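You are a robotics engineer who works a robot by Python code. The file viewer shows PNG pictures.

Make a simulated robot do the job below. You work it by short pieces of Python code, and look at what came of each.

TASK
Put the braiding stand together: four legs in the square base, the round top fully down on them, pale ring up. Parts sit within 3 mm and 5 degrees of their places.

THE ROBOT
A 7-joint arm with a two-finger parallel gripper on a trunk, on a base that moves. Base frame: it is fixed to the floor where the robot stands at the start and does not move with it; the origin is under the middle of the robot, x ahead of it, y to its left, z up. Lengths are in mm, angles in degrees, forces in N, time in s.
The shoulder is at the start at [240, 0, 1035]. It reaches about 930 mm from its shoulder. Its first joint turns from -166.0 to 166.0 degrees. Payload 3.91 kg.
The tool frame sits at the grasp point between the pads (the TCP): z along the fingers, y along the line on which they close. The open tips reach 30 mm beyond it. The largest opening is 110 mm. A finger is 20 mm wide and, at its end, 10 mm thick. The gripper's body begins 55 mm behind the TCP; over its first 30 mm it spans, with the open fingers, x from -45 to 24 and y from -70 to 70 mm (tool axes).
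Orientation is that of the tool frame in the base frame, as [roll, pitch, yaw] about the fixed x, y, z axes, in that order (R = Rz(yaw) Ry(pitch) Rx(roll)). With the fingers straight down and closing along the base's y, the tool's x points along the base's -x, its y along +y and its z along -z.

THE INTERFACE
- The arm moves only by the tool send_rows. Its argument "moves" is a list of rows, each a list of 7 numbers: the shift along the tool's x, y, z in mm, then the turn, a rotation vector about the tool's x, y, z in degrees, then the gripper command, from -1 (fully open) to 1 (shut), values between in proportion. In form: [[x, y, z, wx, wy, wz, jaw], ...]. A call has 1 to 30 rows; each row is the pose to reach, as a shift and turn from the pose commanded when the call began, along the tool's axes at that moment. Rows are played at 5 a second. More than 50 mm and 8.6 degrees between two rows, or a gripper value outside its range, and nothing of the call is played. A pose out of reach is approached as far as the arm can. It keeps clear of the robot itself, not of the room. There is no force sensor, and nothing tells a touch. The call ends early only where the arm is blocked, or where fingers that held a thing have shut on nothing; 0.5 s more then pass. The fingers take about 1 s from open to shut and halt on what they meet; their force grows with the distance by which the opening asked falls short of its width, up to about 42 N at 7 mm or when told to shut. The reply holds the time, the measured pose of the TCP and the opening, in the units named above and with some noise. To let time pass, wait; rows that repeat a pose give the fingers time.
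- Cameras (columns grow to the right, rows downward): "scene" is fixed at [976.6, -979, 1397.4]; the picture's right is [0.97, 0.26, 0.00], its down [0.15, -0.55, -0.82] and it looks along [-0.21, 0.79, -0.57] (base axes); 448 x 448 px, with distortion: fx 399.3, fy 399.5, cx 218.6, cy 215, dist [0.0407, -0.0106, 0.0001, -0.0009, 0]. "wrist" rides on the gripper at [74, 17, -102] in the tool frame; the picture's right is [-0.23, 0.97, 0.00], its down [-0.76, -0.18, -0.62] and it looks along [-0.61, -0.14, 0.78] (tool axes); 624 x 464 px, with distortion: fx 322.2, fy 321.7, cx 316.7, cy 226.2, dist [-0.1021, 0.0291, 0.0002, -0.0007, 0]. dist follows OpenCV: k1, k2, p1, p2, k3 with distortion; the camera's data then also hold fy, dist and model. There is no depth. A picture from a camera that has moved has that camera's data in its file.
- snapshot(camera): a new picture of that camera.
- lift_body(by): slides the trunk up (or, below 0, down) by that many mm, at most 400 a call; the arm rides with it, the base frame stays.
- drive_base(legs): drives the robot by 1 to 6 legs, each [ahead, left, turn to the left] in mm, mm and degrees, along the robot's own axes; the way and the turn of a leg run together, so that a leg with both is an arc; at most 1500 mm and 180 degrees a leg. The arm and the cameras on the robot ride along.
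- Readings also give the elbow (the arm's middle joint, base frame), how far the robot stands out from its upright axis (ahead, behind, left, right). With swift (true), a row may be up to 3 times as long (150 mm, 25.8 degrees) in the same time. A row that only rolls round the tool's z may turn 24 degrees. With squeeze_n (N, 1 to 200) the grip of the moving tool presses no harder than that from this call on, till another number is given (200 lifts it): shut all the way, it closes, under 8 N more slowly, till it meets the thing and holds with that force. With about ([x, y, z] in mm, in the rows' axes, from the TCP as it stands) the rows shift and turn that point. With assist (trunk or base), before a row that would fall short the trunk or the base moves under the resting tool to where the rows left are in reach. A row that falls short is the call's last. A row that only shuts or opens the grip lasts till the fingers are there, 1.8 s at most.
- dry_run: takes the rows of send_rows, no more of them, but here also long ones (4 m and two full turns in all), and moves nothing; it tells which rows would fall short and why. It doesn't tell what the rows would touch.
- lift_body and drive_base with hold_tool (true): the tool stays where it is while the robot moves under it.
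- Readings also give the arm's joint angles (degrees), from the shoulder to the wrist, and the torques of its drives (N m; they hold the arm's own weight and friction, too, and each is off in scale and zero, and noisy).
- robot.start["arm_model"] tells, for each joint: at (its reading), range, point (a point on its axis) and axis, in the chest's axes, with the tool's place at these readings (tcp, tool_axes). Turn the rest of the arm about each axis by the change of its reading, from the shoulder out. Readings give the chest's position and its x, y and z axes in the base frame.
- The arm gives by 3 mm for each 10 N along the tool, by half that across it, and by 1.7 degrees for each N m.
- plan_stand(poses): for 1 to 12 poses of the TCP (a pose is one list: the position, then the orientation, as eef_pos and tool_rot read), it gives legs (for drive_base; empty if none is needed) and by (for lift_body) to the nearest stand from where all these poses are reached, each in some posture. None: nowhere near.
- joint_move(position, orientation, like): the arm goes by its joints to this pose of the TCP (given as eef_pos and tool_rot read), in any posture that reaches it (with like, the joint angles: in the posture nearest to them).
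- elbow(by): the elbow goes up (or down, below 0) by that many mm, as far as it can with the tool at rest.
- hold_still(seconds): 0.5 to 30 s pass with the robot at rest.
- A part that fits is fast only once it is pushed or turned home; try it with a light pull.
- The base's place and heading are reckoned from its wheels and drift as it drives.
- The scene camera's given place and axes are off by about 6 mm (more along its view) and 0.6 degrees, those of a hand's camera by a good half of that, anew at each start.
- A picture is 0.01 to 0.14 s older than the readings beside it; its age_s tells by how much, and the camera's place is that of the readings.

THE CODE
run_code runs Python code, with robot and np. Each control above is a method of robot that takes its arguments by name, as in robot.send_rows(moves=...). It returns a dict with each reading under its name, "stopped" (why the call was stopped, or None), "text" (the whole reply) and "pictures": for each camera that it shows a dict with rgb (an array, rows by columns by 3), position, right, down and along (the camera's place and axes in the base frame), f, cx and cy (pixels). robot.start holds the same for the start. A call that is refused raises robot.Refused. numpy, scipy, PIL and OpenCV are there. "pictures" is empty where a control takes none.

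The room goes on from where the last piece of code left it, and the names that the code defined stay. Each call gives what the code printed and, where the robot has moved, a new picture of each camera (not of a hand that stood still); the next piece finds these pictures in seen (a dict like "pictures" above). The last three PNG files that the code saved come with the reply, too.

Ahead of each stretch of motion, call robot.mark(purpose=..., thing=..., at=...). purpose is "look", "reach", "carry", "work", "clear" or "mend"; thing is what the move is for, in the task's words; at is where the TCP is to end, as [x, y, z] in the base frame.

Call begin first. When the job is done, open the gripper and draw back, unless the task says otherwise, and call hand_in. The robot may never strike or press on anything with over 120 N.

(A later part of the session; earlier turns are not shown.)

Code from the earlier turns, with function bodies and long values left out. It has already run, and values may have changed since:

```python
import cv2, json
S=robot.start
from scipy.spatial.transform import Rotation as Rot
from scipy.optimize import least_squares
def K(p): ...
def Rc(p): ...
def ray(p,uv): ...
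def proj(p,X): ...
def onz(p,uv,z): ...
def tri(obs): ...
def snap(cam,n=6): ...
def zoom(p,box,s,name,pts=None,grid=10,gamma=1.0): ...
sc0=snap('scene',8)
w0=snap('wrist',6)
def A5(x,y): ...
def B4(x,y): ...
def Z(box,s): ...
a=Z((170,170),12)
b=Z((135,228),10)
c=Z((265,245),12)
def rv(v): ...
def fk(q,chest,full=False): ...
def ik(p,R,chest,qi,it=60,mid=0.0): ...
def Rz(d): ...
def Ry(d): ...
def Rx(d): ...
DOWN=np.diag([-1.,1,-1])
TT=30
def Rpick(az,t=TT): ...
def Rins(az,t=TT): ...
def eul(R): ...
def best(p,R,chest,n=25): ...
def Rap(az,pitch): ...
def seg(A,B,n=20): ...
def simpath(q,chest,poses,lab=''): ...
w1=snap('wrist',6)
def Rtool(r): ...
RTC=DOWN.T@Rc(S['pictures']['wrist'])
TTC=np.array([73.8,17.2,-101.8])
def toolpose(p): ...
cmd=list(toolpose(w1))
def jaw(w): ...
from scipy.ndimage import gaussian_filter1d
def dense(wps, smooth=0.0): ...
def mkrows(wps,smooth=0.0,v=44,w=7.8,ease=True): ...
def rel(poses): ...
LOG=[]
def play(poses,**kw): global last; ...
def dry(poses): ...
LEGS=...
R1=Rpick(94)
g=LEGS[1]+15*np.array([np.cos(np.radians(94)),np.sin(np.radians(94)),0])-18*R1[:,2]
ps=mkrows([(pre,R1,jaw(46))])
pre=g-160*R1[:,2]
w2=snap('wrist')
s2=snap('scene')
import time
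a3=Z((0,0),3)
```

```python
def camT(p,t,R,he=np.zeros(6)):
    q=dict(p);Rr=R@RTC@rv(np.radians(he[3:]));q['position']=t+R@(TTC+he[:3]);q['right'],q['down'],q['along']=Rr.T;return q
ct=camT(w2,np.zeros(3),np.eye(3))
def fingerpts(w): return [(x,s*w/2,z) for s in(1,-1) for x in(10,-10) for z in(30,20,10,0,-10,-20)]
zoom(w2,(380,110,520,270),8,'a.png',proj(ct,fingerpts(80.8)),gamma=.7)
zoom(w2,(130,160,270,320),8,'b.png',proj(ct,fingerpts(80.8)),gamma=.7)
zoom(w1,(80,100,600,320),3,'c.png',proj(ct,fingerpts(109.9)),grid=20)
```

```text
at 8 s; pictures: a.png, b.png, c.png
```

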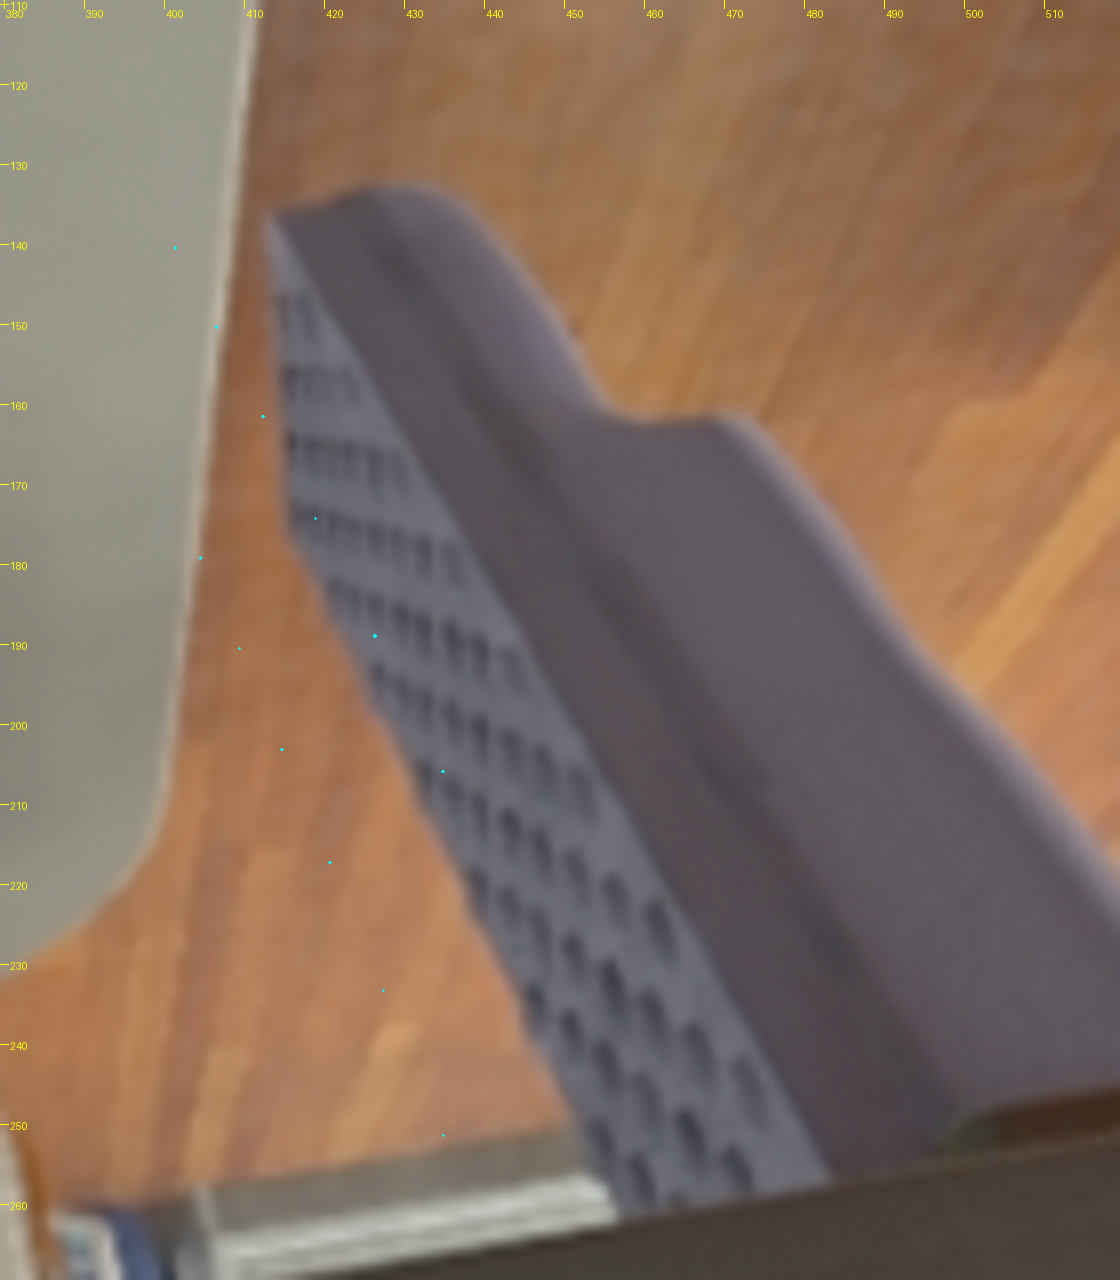

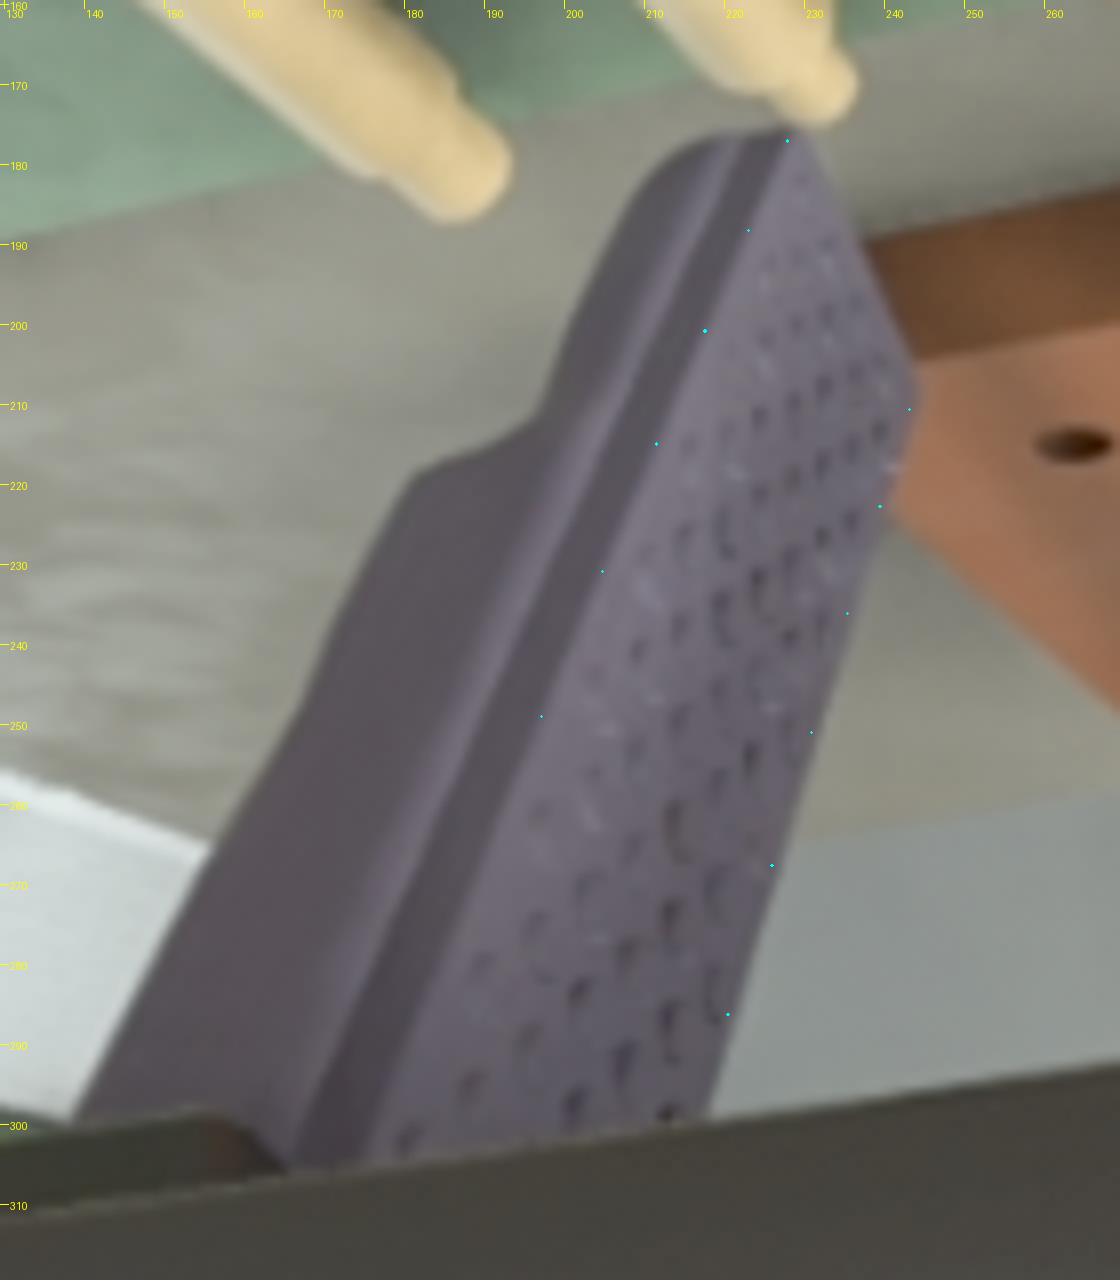

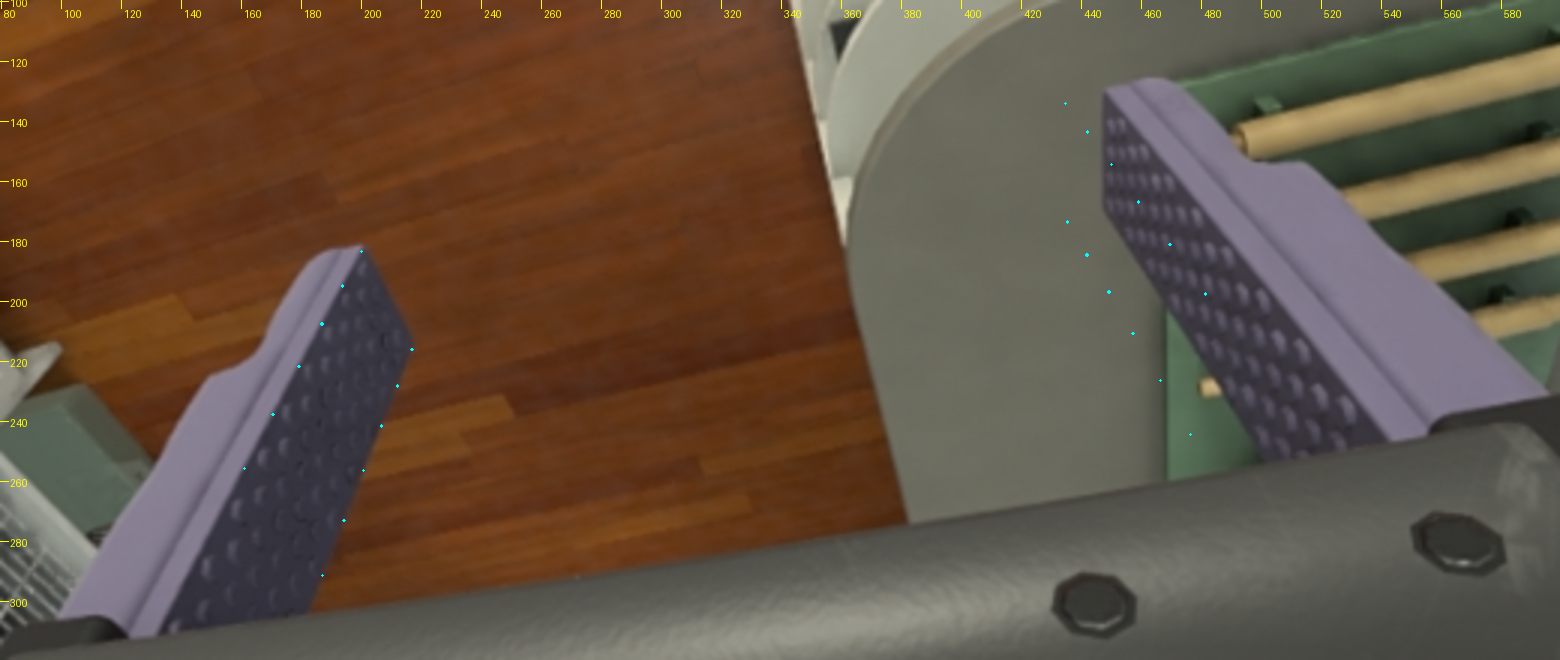

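```python
from scipy.ndimage import map_coordinates
def und(p,uv):
    uv=np.array(uv,float).reshape(-1,1,2)
    n=cv2.undistortPointsIter(uv,K(p),np.array(p['dist'],float),None,None,(3,50,1e-9))[:,0];return np.c_[n,np.ones(len(n))]
def edges(p,uv,nrm,rad=4,wt=None,sign=0,minc=4):
    # strongest colour step along nrm; sign: +1 brighter along nrm, -1 darker
    img=p['rgb'].astype(float);s=np.arange(-rad-1,rad+1.01,.25);out=[]
    for (u,v),(a_,b_) in zip(uv,nrm):
        if not(rad+2<u<img.shape[1]-rad-3 and rad+2<v<img.shape[0]-rad-3):continue
        pr=np.array([map_coordinates(img[:,:,k],[v+b_*s,u+a_*s],order=1) for k in range(3)])
        gr=gaussian_filter1d(pr,2.5,axis=1,order=1)*4
        m=np.linalg.norm(gr,axis=0) if not sign else sign*(np.array(wt if wt is not None else[1,.5,.2])@gr)
        i=4+np.argmax(m[4:-4])
        if i in(4,len(m)-5) or m[i]<minc:continue
        o=s[i]+.25*.5*(m[i-1]-m[i+1])/(m[i-1]-2*m[i]+m[i+1]);out.append((u+a_*o,v+b_*o))
    return np.array(out).reshape(-1,2)
def cyl_edges(p,c0,d,r,s0,s1,n=14,rad=4,sides=(1,-1),sign=-1):
    d=d/np.linalg.norm(d);o=p['position']-c0;o=o-d*(o@d);D=np.linalg.norm(o);e1=o/D;e2=np.cross(d,e1);out=[]
    for sg in sides:
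        nn=e1*r/D+sg*e2*np.sqrt(1-(r/D)**2);X=c0+np.outer(np.linspace(s0,s1,n),d)+r*nn
        uv=proj(p,X);tn=proj(p,X+d*.5)-uv;tn/=np.linalg.norm(tn,axis=1)[:,None];nr=np.c_[-tn[:,1],tn[:,0]]
        nr*=np.sign(((proj(p,X+nn*.5)-uv)*nr).sum(1))[:,None]
        out.append(edges(p,uv,nr,rad,sign=sign))
    return np.vstack(out)
def circ(c0,r,nz=np.array([0,0,1.]),a0=0,a1=360,n=24,e1=None):
    nz=nz/np.linalg.norm(nz)
    if e1 is None:e1=np.array([1.,0,0])
    e1=e1-nz*(e1@nz);e1/=np.linalg.norm(e1);e2=np.cross(nz,e1);t=np.radians(np.linspace(a0,a1,n,endpoint=(a1-a0)<360))
    return c0+r*(np.outer(np.cos(t),e1)+np.outer(np.sin(t),e2))
def circ_edges(p,c0,r,rad=2,sign=1,nz=np.array([0,0,1.]),**k):
    X=circ(c0,r,nz,**k);uv=proj(p,X);tn=proj(p,X+np.cross(nz,X-c0)*.01)-uv;tn/=np.linalg.norm(tn,axis=1)[:,None];nr=np.c_[-tn[:,1],tn[:,0]]
    nr*=np.sign(((proj(p,X+(X-c0)*.01)-uv)*nr).sum(1))[:,None]
    return edges(p,uv,nr,rad,sign=sign)
def blob(p,uv,rad):
    img=p['rgb'][:,:,0].astype(float)
    for it in range(3):
        u,v=np.round(uv).astype(int);yy,xx=np.mgrid[v-rad-2:v+rad+3,u-rad-2:u+rad+3];I=img[yy,xx];rr=np.hypot(xx-uv[0],yy-uv[1])
        bg=np.median(I[(rr>rad)&(rr<rad+2)]);mn=I[rr<rad].min();w=np.clip(((bg-I)/(bg-mn)-.15)/.45,0,1)*(rr<=rad)
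        uv=np.array([(w*xx).sum(),(w*yy).sum()])/w.sum()
    return uv
# ---- joint fit
PAR={};FAC={};VIEW={}
def par(n,v,sig): v=np.atleast_1d(np.array(v,float));PAR[n]=dict(v=v.copy(),v0=v.copy(),s=np.ones(len(v))*sig)
par('he',np.zeros(6),np.array([3,3,3,.35,.35,.35]));par('sc',np.zeros(6),np.array([8,8,8,.6,.6,.6]))
par('fing',[0,30,10],np.array([2,.7,.5]))
par('base',[744.7,-52,783,3.5,112.6,100,8.7],np.array([30,30,30,5,5,5,2]))
par('top',[1029,-331,796,23.3,6.3,90,19],np.array([30,30,30,5,2,5,3]))
par('legz',[777,11],np.array([30,2]))
for i in LEGS: par('leg%d'%i,[*LEGS[i][:2],94],np.array([30,30,5]))
par('matz',[757],30)
def addview(n,p,sig=(1.2,1.2,.8,.15,.15,.15)):
    VIEW[n]=(p,*toolpose(p));par('v'+n,np.zeros(6),np.array(sig))
def vtool(n,V=None):
    V=V or cur();p,t,R=VIEW[n];d=V['v'+n];return t+d[:3],rv(np.radians(d[3:]))@R
RS0=Rc(sc0)
def vcam(n,V):
    if n=='sc': return sc0['position']+V['sc'][:3],rv(np.radians(V['sc'][3:]))@RS0
    t,R=(np.zeros(3),np.eye(3)) if n=='tool' else vtool(n,V)
    return t+R@(TTC+V['he'][:3]),R@RTC@rv(np.radians(V['he'][3:]))
def cur(): return {k:x['v'] for k,x in PAR.items()}
def cam(n,p=None):
    q=dict(p if p is not None else (sc0 if n=='sc' else VIEW[n][0]));o,R=vcam(n,cur());q['position']=o;q['right'],q['down'],q['along']=R.T;return q
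def intr(n): return sc0 if n=='sc' else w0
def fpt(key,n,fn,uv,sig=.4):
    m=und(intr(n),uv)[:,:2];f=intr(n)['f']
    def res(V,C):
        o,R=C(n);X=(np.atleast_2d(fn(V))-o)@R;return ((X[:,:2]/X[:,2:]-m)*f/sig).ravel()
    FAC[key]=(res,sig)
def fcyl(key,n,fn,uv,sig=.8):
    if len(uv)==0:return
    m=und(intr(n),uv);f=intr(n)['f']
    def res(V,C):
        o,R=C(n);c0,d,r=fn(V);D=m@R.T;nn=np.cross(D,d);l=np.linalg.norm(nn,axis=1);w=c0-o;w=w-d*(w@d)
        return (np.abs(nn@w)/l-r)*f/(np.linalg.norm(w)/l)/sig
    FAC[key]=(res,sig)
def fcirc(key,n,fn,uv,sig=.8):
    if len(uv)==0:return
    m=und(intr(n),uv);f=intr(n)['f']
    def res(V,C):
        o,R=C(n);c0,nz,r=fn(V);D=m@R.T;X=o+D*(((c0-o)@nz)/(D@nz))[:,None]-c0;X*=r/np.linalg.norm(X,axis=1)[:,None]
        A=(X+c0-o)@R;B=(X+np.cross(nz,X)*.001+c0-o)@R;A=A[:,:2]/A[:,2:];t=B[:,:2]/B[:,2:]-A;t/=np.linalg.norm(t,axis=1)[:,None];e=m[:,:2]-A
        return (e[:,0]*t[:,1]-e[:,1]*t[:,0])*f/sig
    FAC[key]=(res,sig)
def solve(free=None,keys=None,show=()):
    names=free or list(PAR);V=cur();idx=np.cumsum([0]+[len(V[n]) for n in names]);F=[FAC[k][0] for k in(keys or FAC)]
    def mk(x):
        W=dict(V);W.update({n:x[idx[i]:idx[i+1]] for i,n in enumerate(names)});cc={}
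        def C(n):
            if n not in cc:cc[n]=vcam(n,W)
            return cc[n]
        return W,C
    def fun(x):
        W,C=mk(x);r=np.concatenate([f(W,C) for f in F]);r=np.sign(r)*np.sqrt(2*(np.sqrt(1+r*r)-1))
        return np.r_[r,np.concatenate([(W[n]-PAR[n]['v0'])/PAR[n]['s'] for n in names])]
    o=least_squares(fun,np.concatenate([V[n] for n in names]),max_nfev=20,diff_step=None,x_scale='jac',ftol=1e-5)
    sd=np.sqrt(np.diag(np.linalg.pinv(o.jac.T@o.jac)))
    for i,n in enumerate(names):PAR[n]['v']=o.x[idx[i]:idx[i+1]];PAR[n]['sd']=sd[idx[i]:idx[i+1]]
    W,C=mk(o.x)
    print('cost',round(o.cost,1),'big px:',{k:round(float(x),2) for k in(keys or FAC) for x in[np.sqrt(np.mean(FAC[k][0](W,C)**2))*FAC[k][1]] if x>.45})
    for n in show:print(' ',n,PAR[n]['v'],'+-',PAR[n].get('sd'))
UZ=np.array([0,0,1.])
SG={'NL':(-1,1),'FL':(1,1),'FR':(1,-1),'NR':(-1,-1)}
def hole(k,V=None):
    b_=(V or cur())['base'];return b_[:3]+Rz(b_[3])@np.array([*SG[k],0])*b_[4]/2
def corner(k,V=None):
    b_=(V or cur())['base'];return b_[:3]+Rz(b_[3])@np.array([*SG[k],0])*b_[5]
def thole(k,V=None):
    V=V or cur();b_=V['top'];return b_[:3]+Rz(b_[3])@np.array([*SG[k],0])*V['base'][4]/2
def legax(i,V=None):
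    V=V or cur();l=V['leg%d'%i];return np.array([l[0],l[1],V['legz'][0]]),Rz(l[2])[:,0],V['legz'][1]
def fing(w): return lambda V:np.array([(sx*V['fing'][2],sy*(w/2+V['fing'][0]),V['fing'][1]) for sy in(1,-1) for sx in(1,-1)])
za=Z((380,110),8);zb=Z((130,160),8);zc=Z((80,100),3)
fpt('f80','tool',fing(80.8),[za(264,213),za(288,540),zb(797,124),zb(921,390)],.6)
fpt('f110','tool',fing(109.9),[zc(1103,89),zc(1105,210),zc(362,245),zc(412,342)],.6)
addview('w0',w0,(4,4,.8,.15,.15,.3));addview('w1',w1);addview('w2',w2)
for k,u,v in[('NL',a(460,232),(1035,684)),('FL',a(908,281),(855,716)),('FR',a(841,539),(793,647)),('NR',a(359,483),(1011,605))]:
    fpt('sc'+k,'sc',lambda V,k=k:hole(k,V),blob(sc0,u,5),.25);fpt('w2'+k,'w2',lambda V,k=k:hole(k,V),blob(w2,a3(*v),8),.4)
fpt('w0NL','w0',lambda V:hole('NL',V),blob(w0,B4(1486,326),8))
for k,q in zip(SG,[(336,127),(1108,208),(1010,674),(130,570)]): fpt('scc'+k,'sc',lambda V,k=k:corner(k,V),a(*q),.5)
for k,q in[('NL',(1111,694)),('FL',(809,747)),('NR',(1093,545))]: fpt('w2c'+k,'w2',lambda V,k=k:corner(k,V),a3(*q),.6)
for k,q in zip(SG,[(274,288),(853,230),(1117,678),(474,751)]): fpt('sct'+k,'sc',lambda V,k=k:thole(k,V),blob(sc0,c(*q),4),.3)
for k,q in[('NL',(197,535)),('FL',(68,638))]: fpt('w2t'+k,'w2',lambda V,k=k:thole(k,V),blob(w2,a3(*q),9),.5)
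par('m1',[675,-486],30);par('m2',[657,-221],30)
for n,m,uv in[('sc','m1',A5(87,800)),('w0','m1',B4(220,498)),('sc','m2',b(394,108)),('w0','m2',B4(876,342)),('w2','m2',a3(1073,416))]:
    fpt(n+m,n,lambda V,m=m:np.r_[V[m],V['matz']],uv,.7)
solve(show=['he','sc','fing','base','top','matz','vw0','vw2'])
pts={}
for it in range(2):
    for n,ls,s0,s1 in[('sc',(1,2,3,4),-65,65),('w2',(1,2,3,4),-65,65),('w0',(1,2),-65,65),('w1',(1,2),-30,65)]:
        pts[n]=[]
        for i in ls:
            e=cyl_edges(cam(n),*legax(i),s0,s1,rad=(5 if n=='w2' else 3));pts[n]+=list(e);fcyl(n+'leg%d'%i,n,lambda V,i=i:legax(i,V),e)
    par('legL',[120],3)
    for i,e0 in zip((1,2,3,4),[(192,820),(467,866),(750,913),(1037,958)]): fpt('sce%d'%i,'sc',lambda V,i=i:legax(i,V)[0]-V['legL']*legax(i,V)[1],b(*e0),.6)
    for i,e0,s in[(1,(272,580),-1),(2,(316,675),-1),(1,(862,446),1),(2,(870,556),1)]: fpt('w0e%d%d'%(i,s),'w0',lambda V,i=i,s=s:legax(i,V)[0]+s*V['legL']*legax(i,V)[1],B4(*e0),.7)
    solve(show=list(PAR) if it else ())
zoom(w2,(0,0,400,260),4,'a.png',pts['w2'],grid=20)
```

```text
cost 15.2 big px: {'f80': 0.65, 'w2FL': 1.24}
  he [-2.26 -3.35  2.36 -0.05  0.03 -0.04] +- [0.89 0.63 1.44 0.22 0.21 0.11]
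  sc [-0.74  6.89  2.91 -0.44 -0.51 -0.04] +- [4.85 4.26 4.64 0.2  0.21 0.23]
  fing [ 1.29 29.83  9.83] +- [0.52 0.68 0.15]
  base [750.85 -50.26 777.18   3.76 111.65  99.03   8.7 ] +- [1.83 4.31 2.85 0.27 0.9  0.9  2.  ]
  top [1033.99 -330.56  794.66   23.72    6.3    90.     19.  ] +- [3.01 2.64 2.27 0.29 2.   5.   3.  ]
  matz [754.53] +- [3.06]
  vw0 [ 1.81  0.88  0.21  0.01 -0.04 -0.01] +- [2.69 2.98 0.78 0.14 0.14 0.24]
  vw2 [-0.18 -0.24 -0.23 -0.04  0.07  0.  ] +- [1.15 1.16 0.78 0.14 0.13 0.14]
cost 56.6 big px: {'f80': 0.66, 'f110': 0.46, 'w2FL': 1.28, 'w2cNR': 0.73, 'scm2': 0.51, 'scleg1': 3.21, 'w2leg1': 1.12}
cost 33.8 big px: {'f80': 0.66, 'w2FL': 1.29, 'scm1': 0.54, 'scleg1': 0.54, 'w0leg2': 0.56, 'w1leg2': 0.58}
  he [-2.43 -3.25  2.17  0.03 -0.02 -0.04] +- [0.81 0.55 1.42 0.15 0.18 0.09]
  sc [-0.75  4.64  1.67 -0.32 -0.59 -0.06] +- [4.03 3.64 3.84 0.17 0.19 0.2 ]
  fing [ 1.32 29.8   9.82] +- [0.51 0.68 0.15]
  base [750.97 -47.29 774.92   3.76 112.14  99.6    8.7 ] +- [1.67 3.32 2.07 0.25 0.72 0.75 2.  ]
  top [1035.11 -330.32  793.65   23.71    6.3    90.     19.  ] +- [2.57 2.38 1.93 0.28 2.   5.   3.  ]
  legz [772.08  10.48] +- [1.85 0.08]
  leg1 [ 704.49 -350.88   93.76] +- [1.13 2.21 0.23]
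  leg2 [ 762.52 -347.67   93.71] +- [1.26 2.27 0.23]
  leg3 [ 820.23 -344.18   93.73] +- [1.5  2.58 0.26]
  leg4 [ 877.92 -340.22   93.77] +- [1.78 2.61 0.28]
  matz [752.18] +- [2.11]
  vw0 [ 1.07  2.43  0.19  0.02 -0.01  0.06] +- [1.97 2.56 0.76 0.14 0.13 0.2 ]
  vw1 [ 0.52  0.04  0.11  0.02 -0.05 -0.03] +- [1.09 1.2  0.78 0.14 0.13 0.14]
  vw2 [-0.67 -0.38 -0.31 -0.08  0.06 -0.  ] +- [1.08 1.15 0.76 0.13 0.13 0.14]
  m1 [ 680.46 -485.87] +- [1.61 2.29]
  m2 [ 663.08 -219.75] +- [1.43 2.57]
  legL [120.] +- [0.81]
at 8 s; pictures: a.png
```

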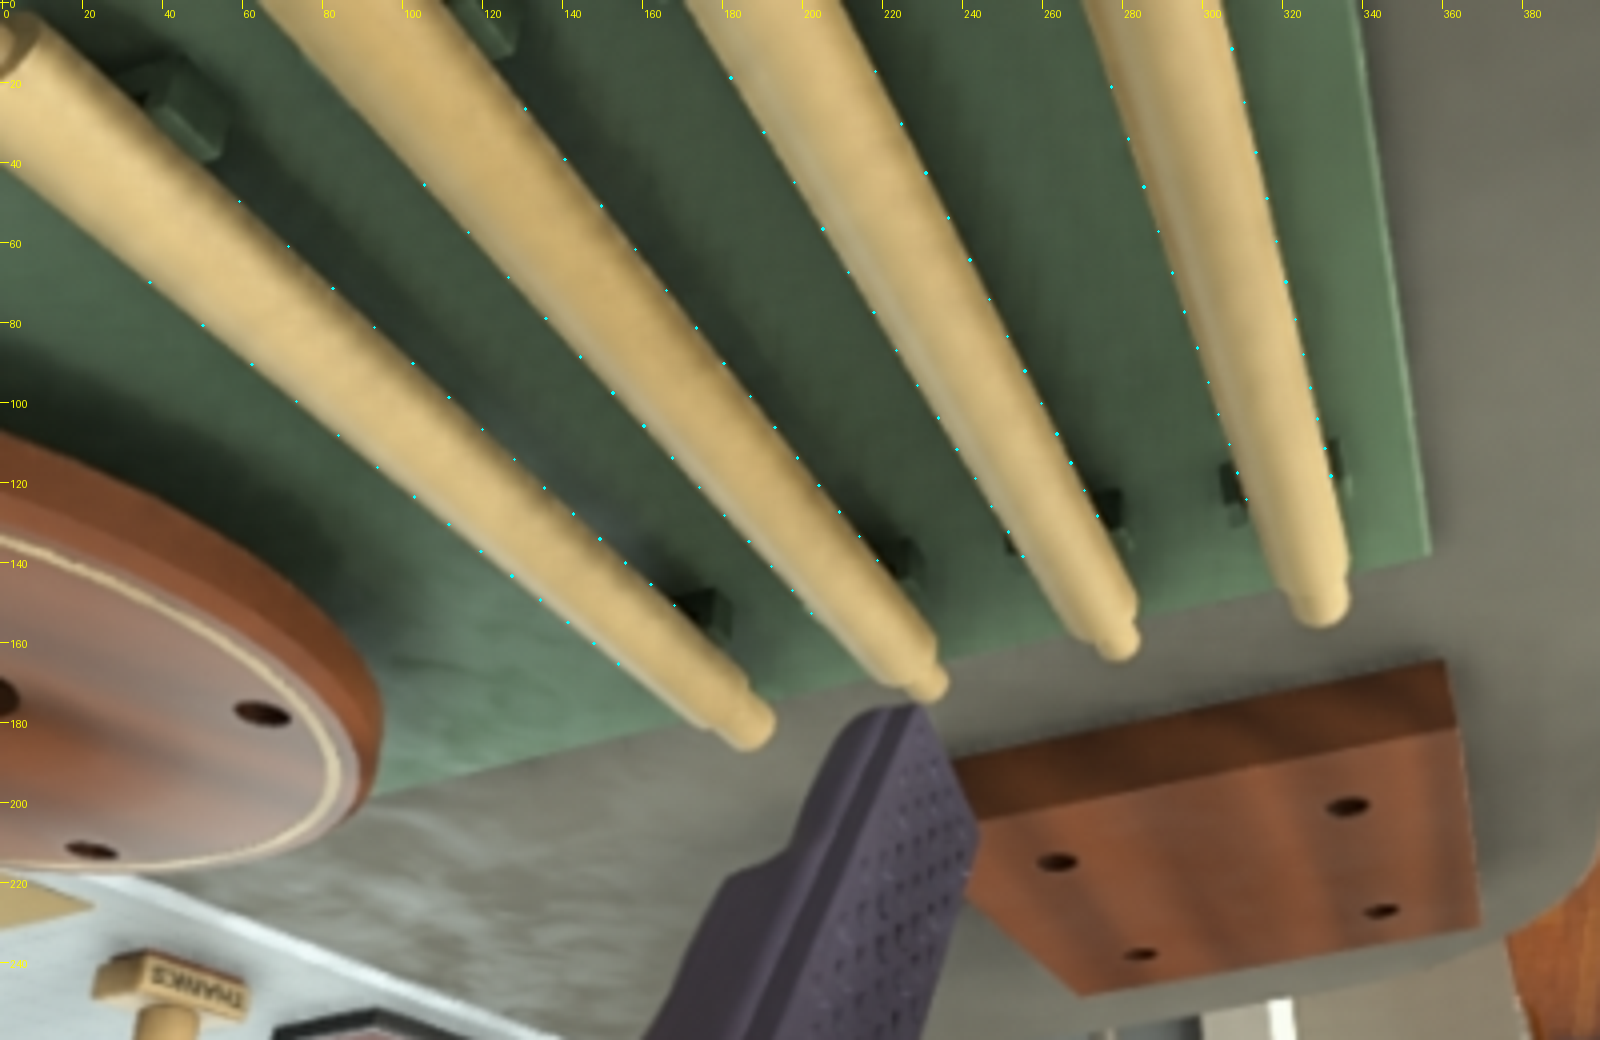

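```python
del FAC['w2FL']
THICK={1:1,2:-1,3:-1,4:1};ZG=19;OFF=18
def grasp(i):
    c0,d,_=legax(i);az=PAR['leg%d'%i]['v'][2]+(0 if THICK[i]>0 else 180);R=Rpick(az)
    return c0+THICK[i]*OFF*d-ZG*R[:,2],R,az
g,R1,az=grasp(1)
robot.mark(purpose='reach',thing='first leg',at=list(map(float,g)))
play(mkrows([(g-38*R1[:,2]-[.5,2,0],R1,jaw(42))],v=35))
w3=snap('wrist');addview('w3',w3)
def meas_lying(n,ls,s0=-60,s1=70,rad=5):
    P_=[]
    for i in ls:
        e=cyl_edges(cam(n),*legax(i),s0,s1,rad=rad);P_+=list(e);fcyl(n+'leg%d'%i,n,lambda V,i=i:legax(i,V),e)
    return P_
cc=cam('w3')
zoom(w3,(0,0,624,330),3,'a.png',list(proj(cc,[hole(k) for k in SG]+[corner(k) for k in SG]))+list(np.vstack([cyl_edges(cc,*legax(i),-60,70,rad=6) for i in(1,2,3,4)])),grid=20)
```

```text
rows 5 stopped None | pos [ 703.6  -362.44  821.37] err [-1.09  0.92 -0.08] rot err [-0.02  0.13 -0.09] w 42.2
  eef [703.8, -362.6, 821.2] q [-34.6, 100.6, 115.6, 115.2, 94.8, 92.1, 7.1] tq [-0.09, 14.92, -6.97, -0.96, 0.09, 0.39, 0.18] elbow [609.9, -159.5, 1165.8] chest z 1114.9
at 9 s; pictures: scene, wrist, a.png
```

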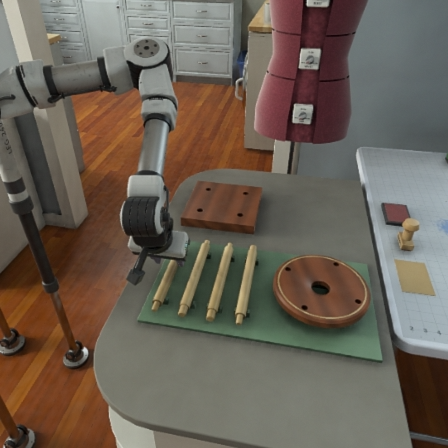

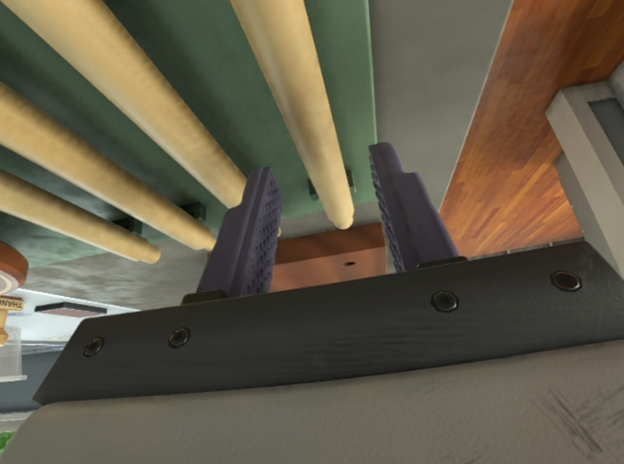

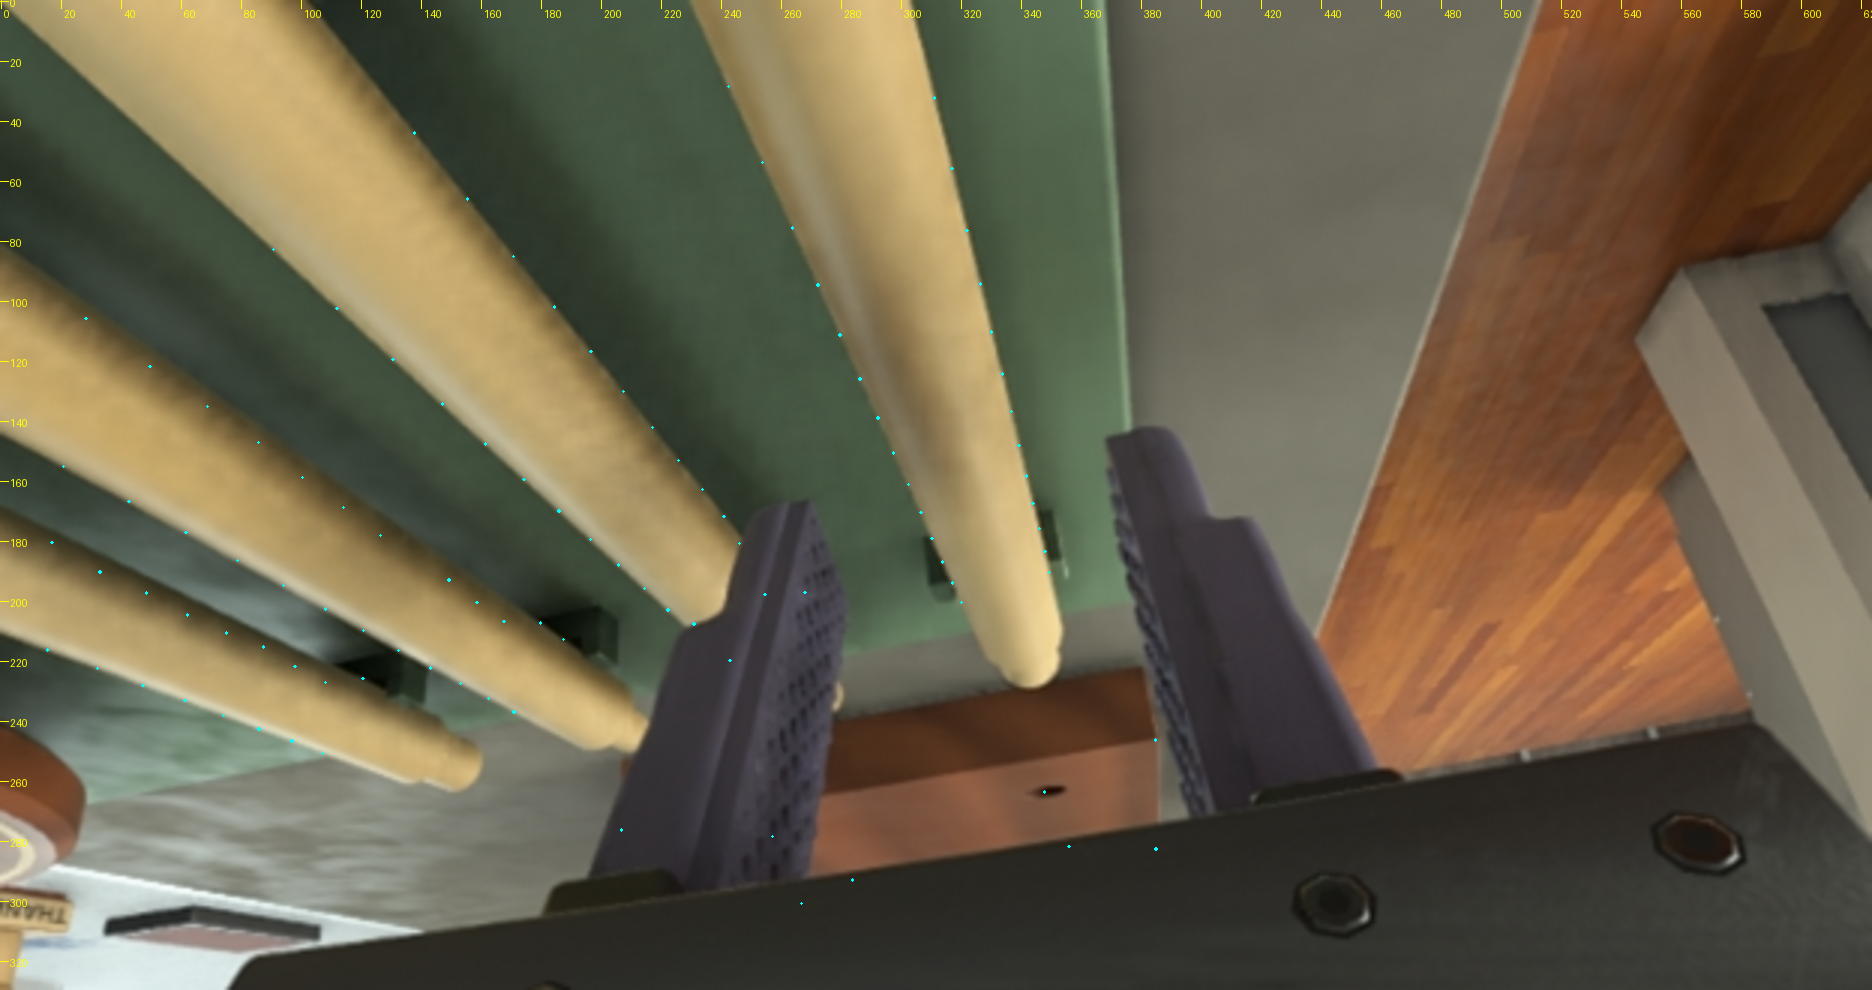

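```python
meas_lying('w3',(1,));meas_lying('w3',(2,),-60,25)
fpt('w3NR','w3',lambda V:hole('NR',V),blob(w3,a3(1048,791),8),.5)
fpt('f42','tool',lambda V:fing(42.2)(V)[[0,2]],[a3(1106,436),a3(809,500)],.6)
solve(show=['he','fing','legz','leg1','matz','vw3','base'])
t,R=vtool('w3');print('true-cmd',t-cmd[0],np.degrees(Rot.from_matrix(R@cmd[1].T).as_rotvec()))
g,R1,az=grasp(1);tgt=g-(t-cmd[0]);print(g,tgt)
assert abs(g[2]-788.5)<2.5
play(mkrows([(tgt,R1,jaw(42))],v=22)+[(tgt,R1,1.0)])
w4=snap('wrist');addview('w4',w4);cc=cam('w4')
zoom(w4,(150,0,500,320),4,'a.png',cyl_edges(cc,*legax(1),-75,90,rad=6,n=24),grid=20)
```

```text
cost 31.1 big px: {'f80': 0.64, 'scm1': 0.53, 'scleg1': 0.56, 'w0leg2': 0.57, 'w1leg2': 0.58, 'w3NR': 0.57}
  he [-2.56 -3.18  2.28  0.04 -0.06 -0.05] +- [0.56 0.49 1.04 0.13 0.17 0.09]
  fing [ 1.26 29.77  9.81] +- [0.29 0.68 0.12]
  legz [771.81  10.51] +- [1.25 0.07]
  leg1 [ 704.41 -350.33   93.74] +- [0.82 2.03 0.19]
  matz [751.84] +- [1.62]
  vw3 [ 0.17 -0.17  0.12 -0.04 -0.03 -0.06] +- [0.82 1.16 0.67 0.12 0.14 0.12]
  base [750.49 -46.61 774.52   3.8  112.11  99.58   8.7 ] +- [1.32 2.9  1.45 0.25 0.59 0.66 2.  ]
true-cmd [-0.92  0.75  0.04] [-0.06  0.1  -0.15]
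[ 703.85 -341.85  788.26] [ 704.77 -342.59  788.22]
rows 3 stopped None | pos [ 703.41 -341.34  787.82] err [-1.36  1.26 -0.4 ] rot err [-0.14  0.18 -0.  ] w 19.5
  eef [702.3, -341.4, 787.5] q [-36.0, 98.3, 119.6, 114.2, 98.8, 89.2, 7.9] tq [0.5, 14.84, -6.7, -0.3, -0.06, 0.49, 0.2] elbow [606.9, -150.9, 1148.4] chest z 1114.9
at 11 s; pictures: scene, wrist, a.png
```

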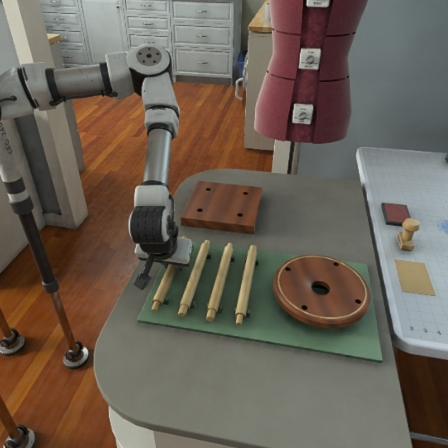

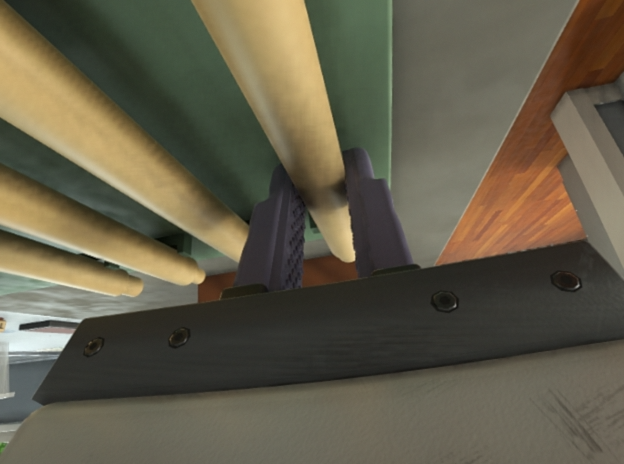

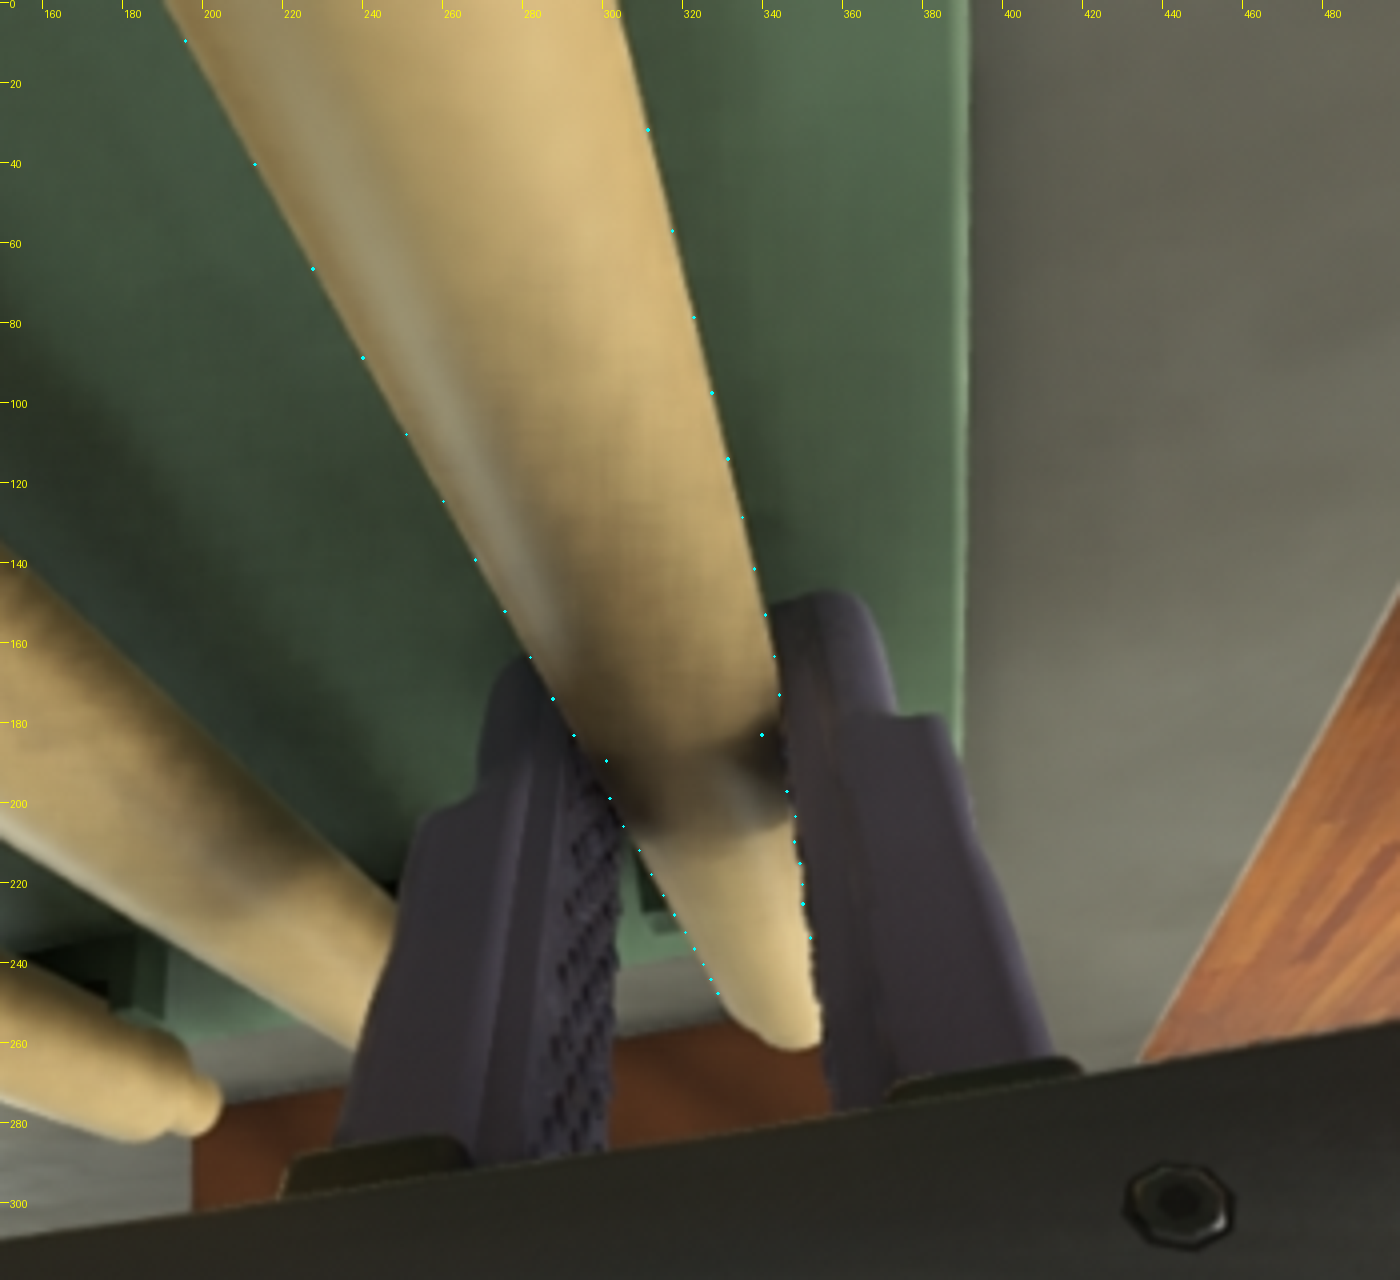

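```python
ADIR=np.array([-np.cos(np.radians(TT)),0,np.sin(np.radians(TT))]);GP=np.array([0,0,ZG]);TIP=GP+(120-OFF)*ADIR
AZI=139;RI=Rins(AZI)
def carry_path(k,az,h,RI=RI,azi=AZI):
    p0,R0=cmd[0],cmd[1];end=hole(k)+h*UZ-RI@TIP
    Rm=R0@rv(Rot.from_matrix(R0.T@RI).as_rotvec()*.5)
    mid=(p0+end)/2;mid[2]=950
    return [(p0+55*UZ,R0,1),(mid,Rm,1),(end+12*UZ,RI,1),(end,RI,1)]
ps=mkrows(carry_path('FR',az,55),smooth=.5)
print(np.array([p+R@TIP for p,R,j in ps]).round()[:,2],np.array([p+R@(TIP-240*ADIR) for p,R,j in ps]).round()[:,2])
d_=robot.dry_run(moves=rel(ps))['text'];print(d_)
if d_.startswith('every'):
    robot.mark(purpose='carry',thing='first leg',at=list(map(float,hole('FR')-22*UZ-RI@TIP)))
    play(ps)
    w5=snap('wrist');addview('w5',w5);s5=snap('scene');cc=cam('w5')
    zoom(w5,(150,60,550,320),4,'a.png',proj(cc,[hole(k) for k in SG]+[corner(k) for k in SG]),grid=20)
    t,R=vtool('w5');zoom(s5,(160,90,290,240),8,'b.png',proj(cam('sc'),[t+R@TIP,t+R@(TIP-240*ADIR)]))
```

```text
[793. 827. 833. 837. 842. 848. 854. 857. 852. 847. 843. 840. 840. 837. 830.] [ 794.  842.  876.  908.  940.  972. 1003. 1028. 1043. 1054. 1064. 1071. 1077. 1077. 1070.]
every row is in reach
rows 15 stopped stopped in row 6: the held thing left the tool; the commanded pose is now the measured one | pos [ 729.5  -269.5   905.82] err [ -68.22 -181.47  -35.2 ] rot err [ 59.15  29.06 -25.19] w 0.0
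  eef [731.1, -267.9, 904.7] q [-65.5, 104.8, 99.6, 122.0, 91.4, 76.4, 17.5] tq [0.2, 13.03, -7.8, -2.11, 0.07, -0.06, 0.16] elbow [476.7, -31.9, 1201.5] chest z 1114.3
clock: 12.8
eef_pos: [731.1, -267.9, 904.7]
tool_rot: [-172.2, 4.9, -73.6]
width: 0.0
joint angles: [-65.5, 104.8, 99.6, 122.0, 91.4, 76.4, 17.5]
joint torques: [0.2, 13.03, -7.8, -2.11, 0.07, -0.06, 0.16]
elbow: [476.7, -31.9, 1201.5]
joints allow a turn about the tool's z of: [150.0, -190.0]
trunk travel left (down, up): [-629.0, 54.0]
robot x, y, heading: [60.4, -337.4, 0.2]
stands out: [725.0, 340.0, 379.0, 340.0]
chest position: [199.7, -335.2, 1114.3]
chest axes: [[1.0, -0.0002, 0.0001], [0.0002, 1.0, -0.0001], [-0.0001, 0.0001, 1.0]]
stopped in row 6: the held thing left the tool; the commanded pose is now the measured one
at 13 s; pictures: scene, wrist, a.png, b.png
```

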